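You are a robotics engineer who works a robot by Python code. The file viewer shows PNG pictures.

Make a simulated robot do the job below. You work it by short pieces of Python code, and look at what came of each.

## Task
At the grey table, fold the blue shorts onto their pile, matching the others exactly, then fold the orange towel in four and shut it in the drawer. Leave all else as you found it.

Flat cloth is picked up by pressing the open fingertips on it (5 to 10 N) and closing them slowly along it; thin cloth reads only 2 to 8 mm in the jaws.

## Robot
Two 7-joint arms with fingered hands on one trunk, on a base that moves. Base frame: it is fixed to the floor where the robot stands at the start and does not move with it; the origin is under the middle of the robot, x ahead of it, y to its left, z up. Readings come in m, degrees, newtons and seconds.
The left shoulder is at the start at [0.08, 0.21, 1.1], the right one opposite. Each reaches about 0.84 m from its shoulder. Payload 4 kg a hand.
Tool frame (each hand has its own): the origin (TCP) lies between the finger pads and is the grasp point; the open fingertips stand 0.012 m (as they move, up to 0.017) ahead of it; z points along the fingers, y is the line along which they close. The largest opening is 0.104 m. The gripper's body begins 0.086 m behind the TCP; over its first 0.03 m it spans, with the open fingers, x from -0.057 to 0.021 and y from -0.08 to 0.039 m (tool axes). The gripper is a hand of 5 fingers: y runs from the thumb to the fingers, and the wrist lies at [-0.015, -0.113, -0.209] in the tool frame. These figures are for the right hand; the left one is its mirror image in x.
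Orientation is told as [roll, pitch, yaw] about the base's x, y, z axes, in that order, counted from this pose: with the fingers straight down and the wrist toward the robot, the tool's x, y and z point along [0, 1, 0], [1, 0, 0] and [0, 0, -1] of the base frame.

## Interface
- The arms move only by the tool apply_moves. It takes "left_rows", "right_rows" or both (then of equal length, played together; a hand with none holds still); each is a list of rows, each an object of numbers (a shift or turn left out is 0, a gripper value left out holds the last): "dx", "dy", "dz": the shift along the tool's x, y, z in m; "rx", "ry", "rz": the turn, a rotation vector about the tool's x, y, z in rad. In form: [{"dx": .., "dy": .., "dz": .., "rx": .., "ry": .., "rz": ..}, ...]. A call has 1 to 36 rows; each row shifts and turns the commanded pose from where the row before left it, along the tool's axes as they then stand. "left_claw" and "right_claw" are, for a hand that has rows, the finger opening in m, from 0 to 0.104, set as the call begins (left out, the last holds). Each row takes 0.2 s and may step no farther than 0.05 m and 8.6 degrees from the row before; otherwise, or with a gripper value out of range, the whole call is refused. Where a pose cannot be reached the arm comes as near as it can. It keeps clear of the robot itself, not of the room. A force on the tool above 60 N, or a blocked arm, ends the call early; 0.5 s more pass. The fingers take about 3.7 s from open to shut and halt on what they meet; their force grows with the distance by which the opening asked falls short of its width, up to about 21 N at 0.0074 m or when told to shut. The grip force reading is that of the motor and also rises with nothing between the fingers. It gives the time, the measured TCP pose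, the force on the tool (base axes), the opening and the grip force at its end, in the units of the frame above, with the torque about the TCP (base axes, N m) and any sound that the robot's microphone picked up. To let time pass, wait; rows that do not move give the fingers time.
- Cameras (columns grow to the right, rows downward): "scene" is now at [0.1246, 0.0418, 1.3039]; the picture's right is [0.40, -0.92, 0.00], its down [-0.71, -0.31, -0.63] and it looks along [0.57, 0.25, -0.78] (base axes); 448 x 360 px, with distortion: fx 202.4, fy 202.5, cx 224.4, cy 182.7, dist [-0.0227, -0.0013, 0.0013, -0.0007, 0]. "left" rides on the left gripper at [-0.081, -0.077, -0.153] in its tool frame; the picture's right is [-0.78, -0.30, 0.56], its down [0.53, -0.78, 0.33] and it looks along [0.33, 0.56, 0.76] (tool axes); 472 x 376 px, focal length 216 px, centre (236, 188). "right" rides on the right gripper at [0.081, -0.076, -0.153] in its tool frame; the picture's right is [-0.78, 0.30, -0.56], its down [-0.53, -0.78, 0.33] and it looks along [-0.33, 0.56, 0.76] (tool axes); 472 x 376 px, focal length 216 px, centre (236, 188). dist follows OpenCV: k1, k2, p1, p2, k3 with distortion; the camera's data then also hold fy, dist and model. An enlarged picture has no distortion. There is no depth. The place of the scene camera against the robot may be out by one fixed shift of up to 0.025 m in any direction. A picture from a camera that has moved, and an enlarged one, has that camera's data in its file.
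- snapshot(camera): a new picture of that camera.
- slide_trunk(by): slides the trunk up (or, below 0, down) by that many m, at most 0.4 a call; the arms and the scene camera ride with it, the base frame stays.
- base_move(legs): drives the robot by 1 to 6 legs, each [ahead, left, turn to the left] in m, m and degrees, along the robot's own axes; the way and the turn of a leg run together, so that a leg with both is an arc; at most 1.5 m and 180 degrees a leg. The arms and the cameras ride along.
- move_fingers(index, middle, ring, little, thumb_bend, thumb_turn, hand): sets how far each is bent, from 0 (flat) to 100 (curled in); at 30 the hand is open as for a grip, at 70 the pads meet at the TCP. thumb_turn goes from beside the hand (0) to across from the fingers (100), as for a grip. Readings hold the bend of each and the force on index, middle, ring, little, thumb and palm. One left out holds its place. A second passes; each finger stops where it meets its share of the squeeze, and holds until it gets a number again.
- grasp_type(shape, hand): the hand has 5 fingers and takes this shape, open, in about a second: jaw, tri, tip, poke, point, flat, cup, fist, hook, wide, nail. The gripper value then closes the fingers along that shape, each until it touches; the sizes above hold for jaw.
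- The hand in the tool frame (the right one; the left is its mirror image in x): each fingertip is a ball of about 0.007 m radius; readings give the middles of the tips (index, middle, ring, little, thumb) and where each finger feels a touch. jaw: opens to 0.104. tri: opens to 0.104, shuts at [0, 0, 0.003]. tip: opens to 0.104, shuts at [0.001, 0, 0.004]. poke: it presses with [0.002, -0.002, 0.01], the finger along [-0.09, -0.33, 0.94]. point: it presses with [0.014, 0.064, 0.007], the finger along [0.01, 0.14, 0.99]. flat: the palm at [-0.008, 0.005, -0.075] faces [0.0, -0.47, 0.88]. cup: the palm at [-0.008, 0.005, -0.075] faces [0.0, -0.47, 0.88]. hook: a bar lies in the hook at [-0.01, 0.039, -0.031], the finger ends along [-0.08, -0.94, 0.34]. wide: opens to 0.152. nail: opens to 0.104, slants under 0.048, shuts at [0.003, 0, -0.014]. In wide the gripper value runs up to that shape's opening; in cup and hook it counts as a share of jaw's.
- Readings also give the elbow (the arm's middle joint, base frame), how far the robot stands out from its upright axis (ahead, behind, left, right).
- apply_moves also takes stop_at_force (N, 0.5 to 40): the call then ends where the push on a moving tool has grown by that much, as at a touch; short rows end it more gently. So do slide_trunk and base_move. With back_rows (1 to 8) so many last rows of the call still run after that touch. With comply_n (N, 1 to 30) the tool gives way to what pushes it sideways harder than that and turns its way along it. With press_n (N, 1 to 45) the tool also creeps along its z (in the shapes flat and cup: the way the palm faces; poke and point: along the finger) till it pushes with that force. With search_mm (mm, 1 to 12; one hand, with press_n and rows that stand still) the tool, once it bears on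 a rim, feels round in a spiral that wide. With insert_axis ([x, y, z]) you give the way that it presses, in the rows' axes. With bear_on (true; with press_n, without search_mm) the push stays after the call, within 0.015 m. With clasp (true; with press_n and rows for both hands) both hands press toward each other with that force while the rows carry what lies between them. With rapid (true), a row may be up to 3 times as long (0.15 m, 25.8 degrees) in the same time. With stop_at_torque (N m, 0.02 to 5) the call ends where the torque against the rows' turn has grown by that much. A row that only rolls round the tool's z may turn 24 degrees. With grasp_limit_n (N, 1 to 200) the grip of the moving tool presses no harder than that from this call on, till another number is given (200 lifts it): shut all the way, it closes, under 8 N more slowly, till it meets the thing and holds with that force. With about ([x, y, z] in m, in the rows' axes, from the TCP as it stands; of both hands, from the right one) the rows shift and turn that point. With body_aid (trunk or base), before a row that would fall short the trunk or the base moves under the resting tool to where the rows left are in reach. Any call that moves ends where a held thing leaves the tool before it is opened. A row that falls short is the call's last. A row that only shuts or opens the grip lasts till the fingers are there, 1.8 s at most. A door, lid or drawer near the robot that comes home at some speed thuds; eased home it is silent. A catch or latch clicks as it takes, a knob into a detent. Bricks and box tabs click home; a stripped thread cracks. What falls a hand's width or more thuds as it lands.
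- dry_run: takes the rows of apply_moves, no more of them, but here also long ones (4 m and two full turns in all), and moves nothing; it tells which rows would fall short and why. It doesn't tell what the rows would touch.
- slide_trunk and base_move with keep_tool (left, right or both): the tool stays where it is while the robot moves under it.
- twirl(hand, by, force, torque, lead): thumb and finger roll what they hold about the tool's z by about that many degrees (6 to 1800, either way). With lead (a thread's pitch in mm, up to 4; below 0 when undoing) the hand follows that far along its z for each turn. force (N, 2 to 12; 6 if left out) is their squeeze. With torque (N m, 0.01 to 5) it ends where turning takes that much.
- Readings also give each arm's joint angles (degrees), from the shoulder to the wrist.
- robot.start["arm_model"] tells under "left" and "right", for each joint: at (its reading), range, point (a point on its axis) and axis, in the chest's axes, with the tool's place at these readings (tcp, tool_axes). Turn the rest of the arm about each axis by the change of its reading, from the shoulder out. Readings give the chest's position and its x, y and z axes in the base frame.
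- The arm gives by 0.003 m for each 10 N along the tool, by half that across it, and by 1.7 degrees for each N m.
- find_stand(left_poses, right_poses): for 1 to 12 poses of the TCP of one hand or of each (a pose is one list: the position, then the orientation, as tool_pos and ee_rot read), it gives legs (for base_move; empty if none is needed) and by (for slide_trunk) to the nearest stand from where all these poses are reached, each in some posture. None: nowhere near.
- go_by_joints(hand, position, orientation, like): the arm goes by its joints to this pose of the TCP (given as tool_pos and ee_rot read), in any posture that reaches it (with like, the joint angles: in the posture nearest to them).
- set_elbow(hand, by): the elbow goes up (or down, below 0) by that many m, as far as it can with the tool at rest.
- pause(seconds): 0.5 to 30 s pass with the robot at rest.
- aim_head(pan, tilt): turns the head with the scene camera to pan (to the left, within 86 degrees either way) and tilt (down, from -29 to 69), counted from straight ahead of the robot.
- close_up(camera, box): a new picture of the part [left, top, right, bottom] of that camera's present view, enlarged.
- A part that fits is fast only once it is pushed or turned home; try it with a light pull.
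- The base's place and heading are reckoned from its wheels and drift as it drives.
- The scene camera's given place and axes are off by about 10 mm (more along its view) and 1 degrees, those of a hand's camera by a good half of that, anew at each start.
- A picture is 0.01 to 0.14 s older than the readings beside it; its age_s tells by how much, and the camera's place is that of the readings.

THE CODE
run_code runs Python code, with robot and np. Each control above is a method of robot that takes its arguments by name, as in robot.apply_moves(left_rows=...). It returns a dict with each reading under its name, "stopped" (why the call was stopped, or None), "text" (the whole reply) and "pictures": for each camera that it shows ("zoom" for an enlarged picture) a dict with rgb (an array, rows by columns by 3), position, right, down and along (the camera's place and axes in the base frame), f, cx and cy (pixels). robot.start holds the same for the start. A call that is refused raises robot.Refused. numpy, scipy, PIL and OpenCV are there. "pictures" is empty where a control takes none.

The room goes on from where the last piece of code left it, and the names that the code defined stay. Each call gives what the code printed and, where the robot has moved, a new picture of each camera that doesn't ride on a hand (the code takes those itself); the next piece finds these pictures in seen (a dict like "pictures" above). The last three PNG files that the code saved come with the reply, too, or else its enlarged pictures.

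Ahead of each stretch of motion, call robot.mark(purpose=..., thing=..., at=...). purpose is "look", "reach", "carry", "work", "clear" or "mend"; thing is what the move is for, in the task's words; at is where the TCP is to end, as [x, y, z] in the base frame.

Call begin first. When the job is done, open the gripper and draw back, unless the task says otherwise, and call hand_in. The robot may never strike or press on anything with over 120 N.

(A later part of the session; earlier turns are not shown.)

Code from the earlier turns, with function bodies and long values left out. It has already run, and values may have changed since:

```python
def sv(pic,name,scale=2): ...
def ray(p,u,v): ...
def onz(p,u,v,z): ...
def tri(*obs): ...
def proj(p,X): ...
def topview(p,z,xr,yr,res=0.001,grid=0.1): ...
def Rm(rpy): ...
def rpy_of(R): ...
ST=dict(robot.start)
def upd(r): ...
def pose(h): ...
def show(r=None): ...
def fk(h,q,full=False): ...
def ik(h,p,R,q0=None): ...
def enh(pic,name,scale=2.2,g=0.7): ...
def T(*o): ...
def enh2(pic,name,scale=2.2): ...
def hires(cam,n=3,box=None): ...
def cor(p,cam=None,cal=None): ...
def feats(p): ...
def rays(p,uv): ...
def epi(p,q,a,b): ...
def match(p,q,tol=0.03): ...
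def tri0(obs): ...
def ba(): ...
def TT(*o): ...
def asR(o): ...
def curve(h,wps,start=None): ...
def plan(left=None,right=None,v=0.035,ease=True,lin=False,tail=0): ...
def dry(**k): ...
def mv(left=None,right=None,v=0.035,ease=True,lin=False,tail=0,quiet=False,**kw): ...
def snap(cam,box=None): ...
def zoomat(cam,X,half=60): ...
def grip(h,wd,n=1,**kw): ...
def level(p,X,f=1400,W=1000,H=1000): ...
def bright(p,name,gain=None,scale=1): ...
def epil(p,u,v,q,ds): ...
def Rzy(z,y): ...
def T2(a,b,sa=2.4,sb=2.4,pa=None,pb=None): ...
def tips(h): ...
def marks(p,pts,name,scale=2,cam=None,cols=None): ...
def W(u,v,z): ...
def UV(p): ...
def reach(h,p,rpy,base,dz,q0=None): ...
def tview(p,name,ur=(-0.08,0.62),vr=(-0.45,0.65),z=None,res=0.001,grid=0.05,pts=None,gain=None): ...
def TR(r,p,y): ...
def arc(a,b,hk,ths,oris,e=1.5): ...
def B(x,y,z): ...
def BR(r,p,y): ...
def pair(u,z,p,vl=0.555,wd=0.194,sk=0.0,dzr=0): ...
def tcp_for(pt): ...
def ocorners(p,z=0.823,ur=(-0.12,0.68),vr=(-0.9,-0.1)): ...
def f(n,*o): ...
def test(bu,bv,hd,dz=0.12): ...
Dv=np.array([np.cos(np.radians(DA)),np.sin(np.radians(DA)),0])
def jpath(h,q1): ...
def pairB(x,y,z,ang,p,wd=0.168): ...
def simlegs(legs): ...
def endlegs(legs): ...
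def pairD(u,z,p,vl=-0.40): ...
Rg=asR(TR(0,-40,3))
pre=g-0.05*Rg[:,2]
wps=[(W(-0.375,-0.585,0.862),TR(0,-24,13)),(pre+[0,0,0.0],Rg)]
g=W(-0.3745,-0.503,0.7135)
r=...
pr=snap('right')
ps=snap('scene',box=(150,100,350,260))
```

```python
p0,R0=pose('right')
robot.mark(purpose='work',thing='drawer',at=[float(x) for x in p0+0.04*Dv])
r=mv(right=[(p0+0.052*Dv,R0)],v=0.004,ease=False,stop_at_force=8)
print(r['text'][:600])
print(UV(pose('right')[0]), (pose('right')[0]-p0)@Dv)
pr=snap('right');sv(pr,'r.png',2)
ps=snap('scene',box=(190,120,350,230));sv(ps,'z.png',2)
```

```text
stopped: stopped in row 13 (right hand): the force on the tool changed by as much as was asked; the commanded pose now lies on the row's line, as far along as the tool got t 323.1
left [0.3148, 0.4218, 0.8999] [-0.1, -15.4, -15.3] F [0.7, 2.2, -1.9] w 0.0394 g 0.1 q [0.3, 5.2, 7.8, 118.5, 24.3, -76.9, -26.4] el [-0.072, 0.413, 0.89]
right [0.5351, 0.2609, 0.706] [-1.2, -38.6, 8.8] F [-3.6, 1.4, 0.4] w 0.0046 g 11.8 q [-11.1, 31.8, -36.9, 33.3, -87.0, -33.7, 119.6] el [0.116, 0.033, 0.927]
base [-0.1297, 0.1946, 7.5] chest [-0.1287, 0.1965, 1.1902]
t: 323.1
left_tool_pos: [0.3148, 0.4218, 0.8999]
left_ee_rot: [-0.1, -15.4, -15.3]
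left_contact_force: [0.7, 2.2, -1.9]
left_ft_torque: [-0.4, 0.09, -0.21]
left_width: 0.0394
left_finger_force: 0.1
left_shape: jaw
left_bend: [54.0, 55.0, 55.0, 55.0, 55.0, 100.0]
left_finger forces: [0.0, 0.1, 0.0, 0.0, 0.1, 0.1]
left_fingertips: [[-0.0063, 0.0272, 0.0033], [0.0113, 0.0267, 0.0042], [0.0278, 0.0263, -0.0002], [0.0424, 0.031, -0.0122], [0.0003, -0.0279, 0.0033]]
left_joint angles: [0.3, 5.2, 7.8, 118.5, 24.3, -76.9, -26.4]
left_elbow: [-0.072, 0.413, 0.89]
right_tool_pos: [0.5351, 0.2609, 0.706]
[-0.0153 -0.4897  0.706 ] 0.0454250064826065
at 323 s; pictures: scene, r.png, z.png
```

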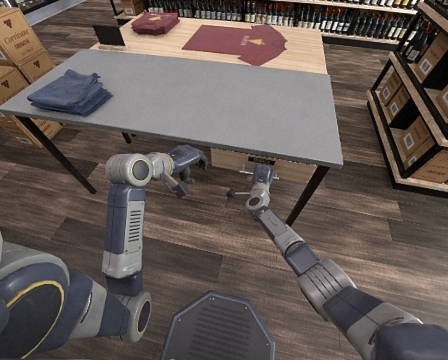

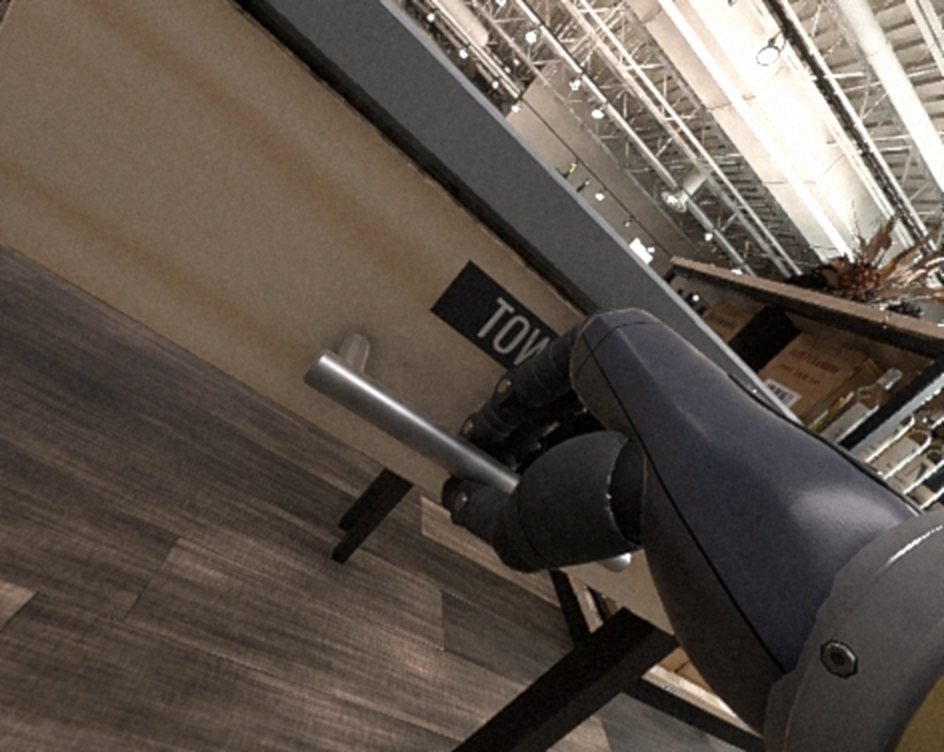

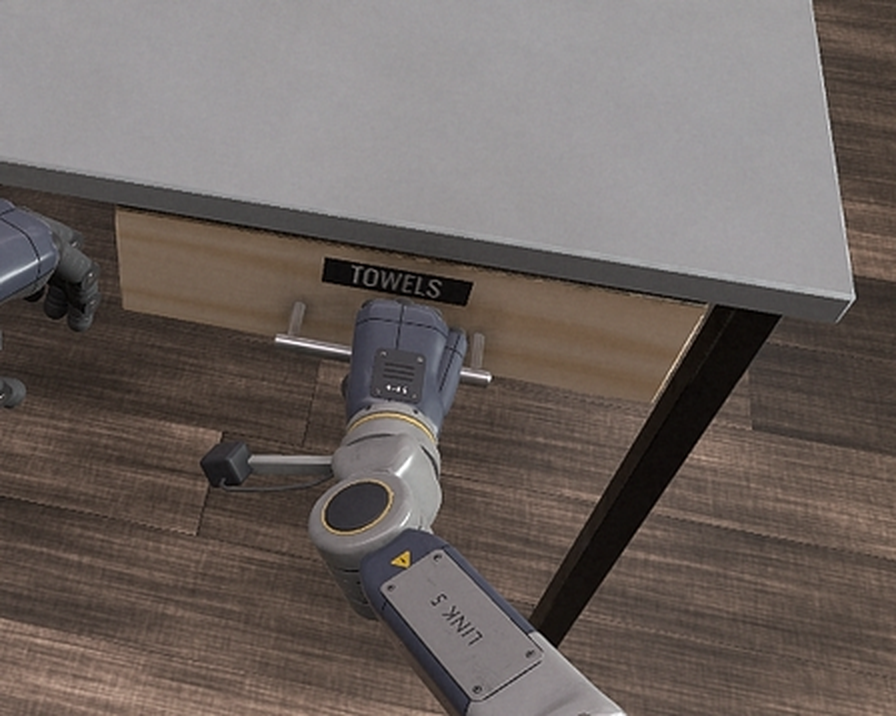

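```python
p0,R0=pose('right')
end=W(-0.25,-0.62,0.88)
wps=[(p0-0.05*R0[:,2],R0),(p0-0.11*R0[:,2]+[0,-0.015,0],R0),(end,TR(0,-25,15))]
rr=dry(right=wps,v=0.035)
robot.mark(purpose='clear',thing='drawer handle',at=[float(x) for x in end])
r=grip('right',0.028,1);show(r);print(r['right_finger forces'],r.get('right_touch'))
if 'every row' in rr['text'] and r['right_width']>0.02:
    r=mv(right=wps,v=0.03,grasp_limit_n=200)
ps=snap('scene',box=(190,120,350,230));sv(ps,'z.png',2)
pr=snap('right');sv(pr,'r.png',2)
pl=snap('left');sv(pl,'l.png',2)
```

```text
12 every row is in reach
right fingertips at the last pose, as now bent (base frame): [[0.313, 0.115, 0.881], [0.319, 0.101, 0.88], [0.328, 0.086, 0.884], [0.329, 0.069, 0.895], [0.305, 0.107, 0.875]]
stopped: None t 324.4
left [0.3143, 0.422, 0.8999] [-0.1, -15.4, -15.2] F [0.6, 2.1, -1.8] w 0.0394 g 0.0 q [0.3, 5.3, 7.8, 118.4, 24.2, -76.9, -26.4] el [-0.072, 0.413, 0.89]
right [0.5342, 0.2618, 0.7079] [-0.8, -38.7, 8.4] F [-6.9, 2.0, -4.1] w 0.0272 g 0.0 q [-11.2, 31.7, -36.7, 33.7, -86.8, -33.8, 119.4] el [0.116, 0.033, 0.927]
base [-0.1299, 0.1946, 7.5] chest [-0.1297, 0.1966, 1.1902]
[0.0, 6.6, 0.0, 0.0, 0.0, 0.1] [None, [-0.0125, 0.0369, -0.002], None, None, None]
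stopped: None t 327.4
left [0.3146, 0.4216, 0.9] [-0.1, -15.4, -15.3] F [0.9, 2.3, -2.0] w 0.0394 g 0.0 q [0.3, 5.4, 7.8, 118.2, 24.2, -76.9, -26.5] el [-0.071, 0.413, 0.89]
right [0.3149, 0.1098, 0.8807] [-0.1, -25.3, 20.4] F [0.6, 4.0, 2.2] w 0.0283 g 0.0 q [5.8, -18.6, -7.0, 126.0, 13.0, -46.7, -16.7] el [-0.139, -0.008, 0.912]
base [-0.1298, 0.1946, 7.5] chest [-0.1302, 0.196, 1.1902]
at 327 s; pictures: scene, z.png, r.png, l.png
```

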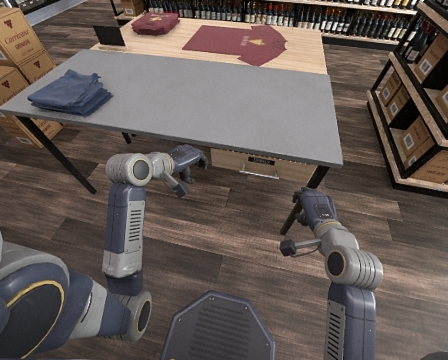

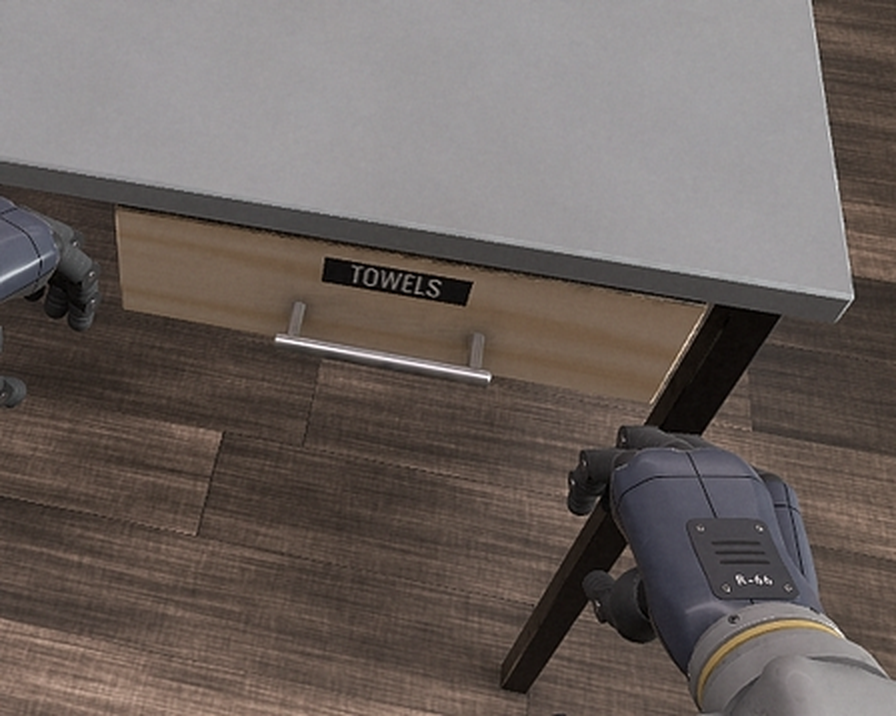

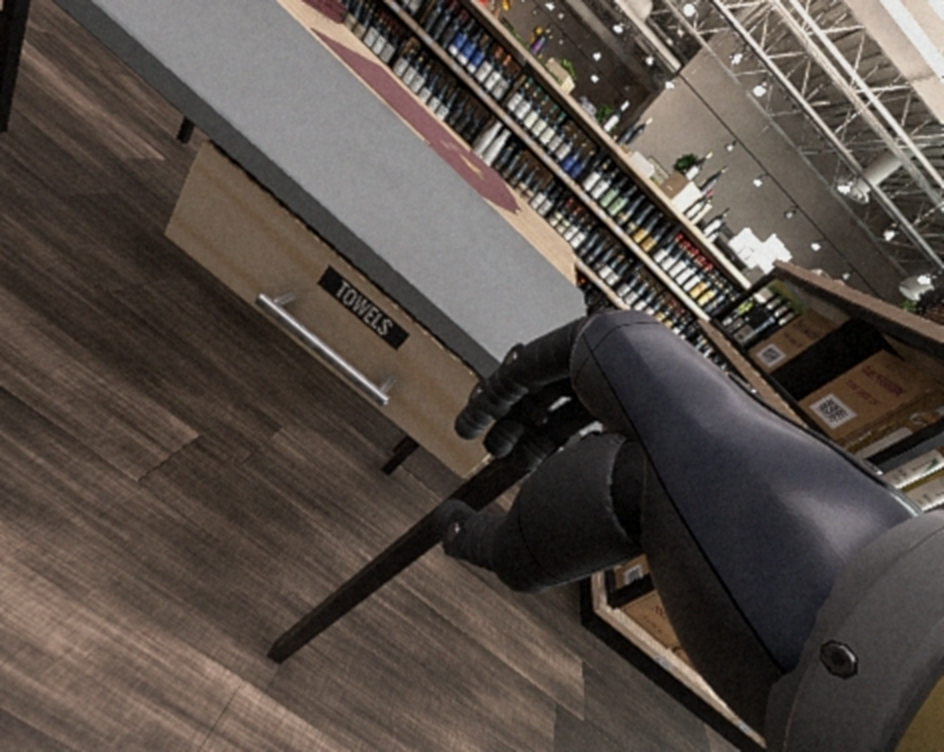

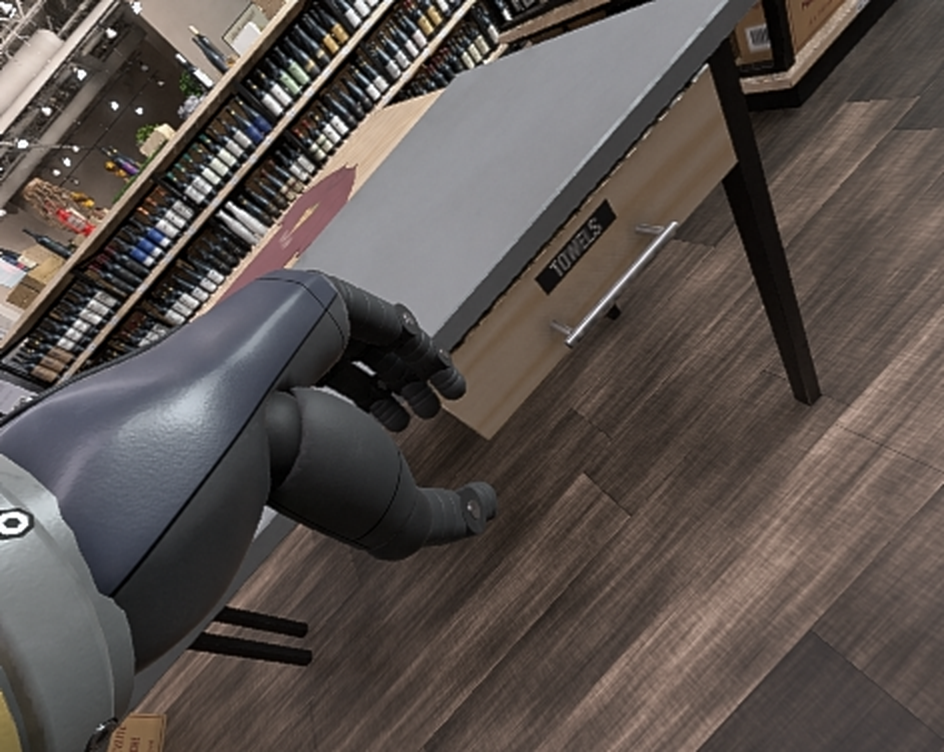

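```python
pz=snap('scene',box=(15,55,125,130));sv(pz,'pile.png',2)
```

```text
at 327 s; pictures: pile.png
```

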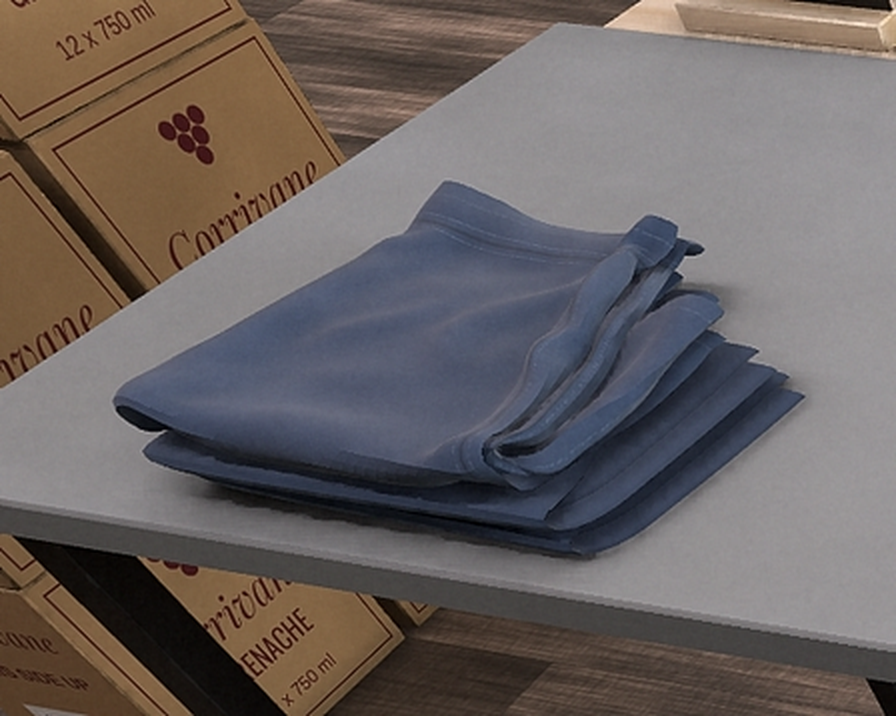

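Request:
hand_in()

```text
Handed in.
```

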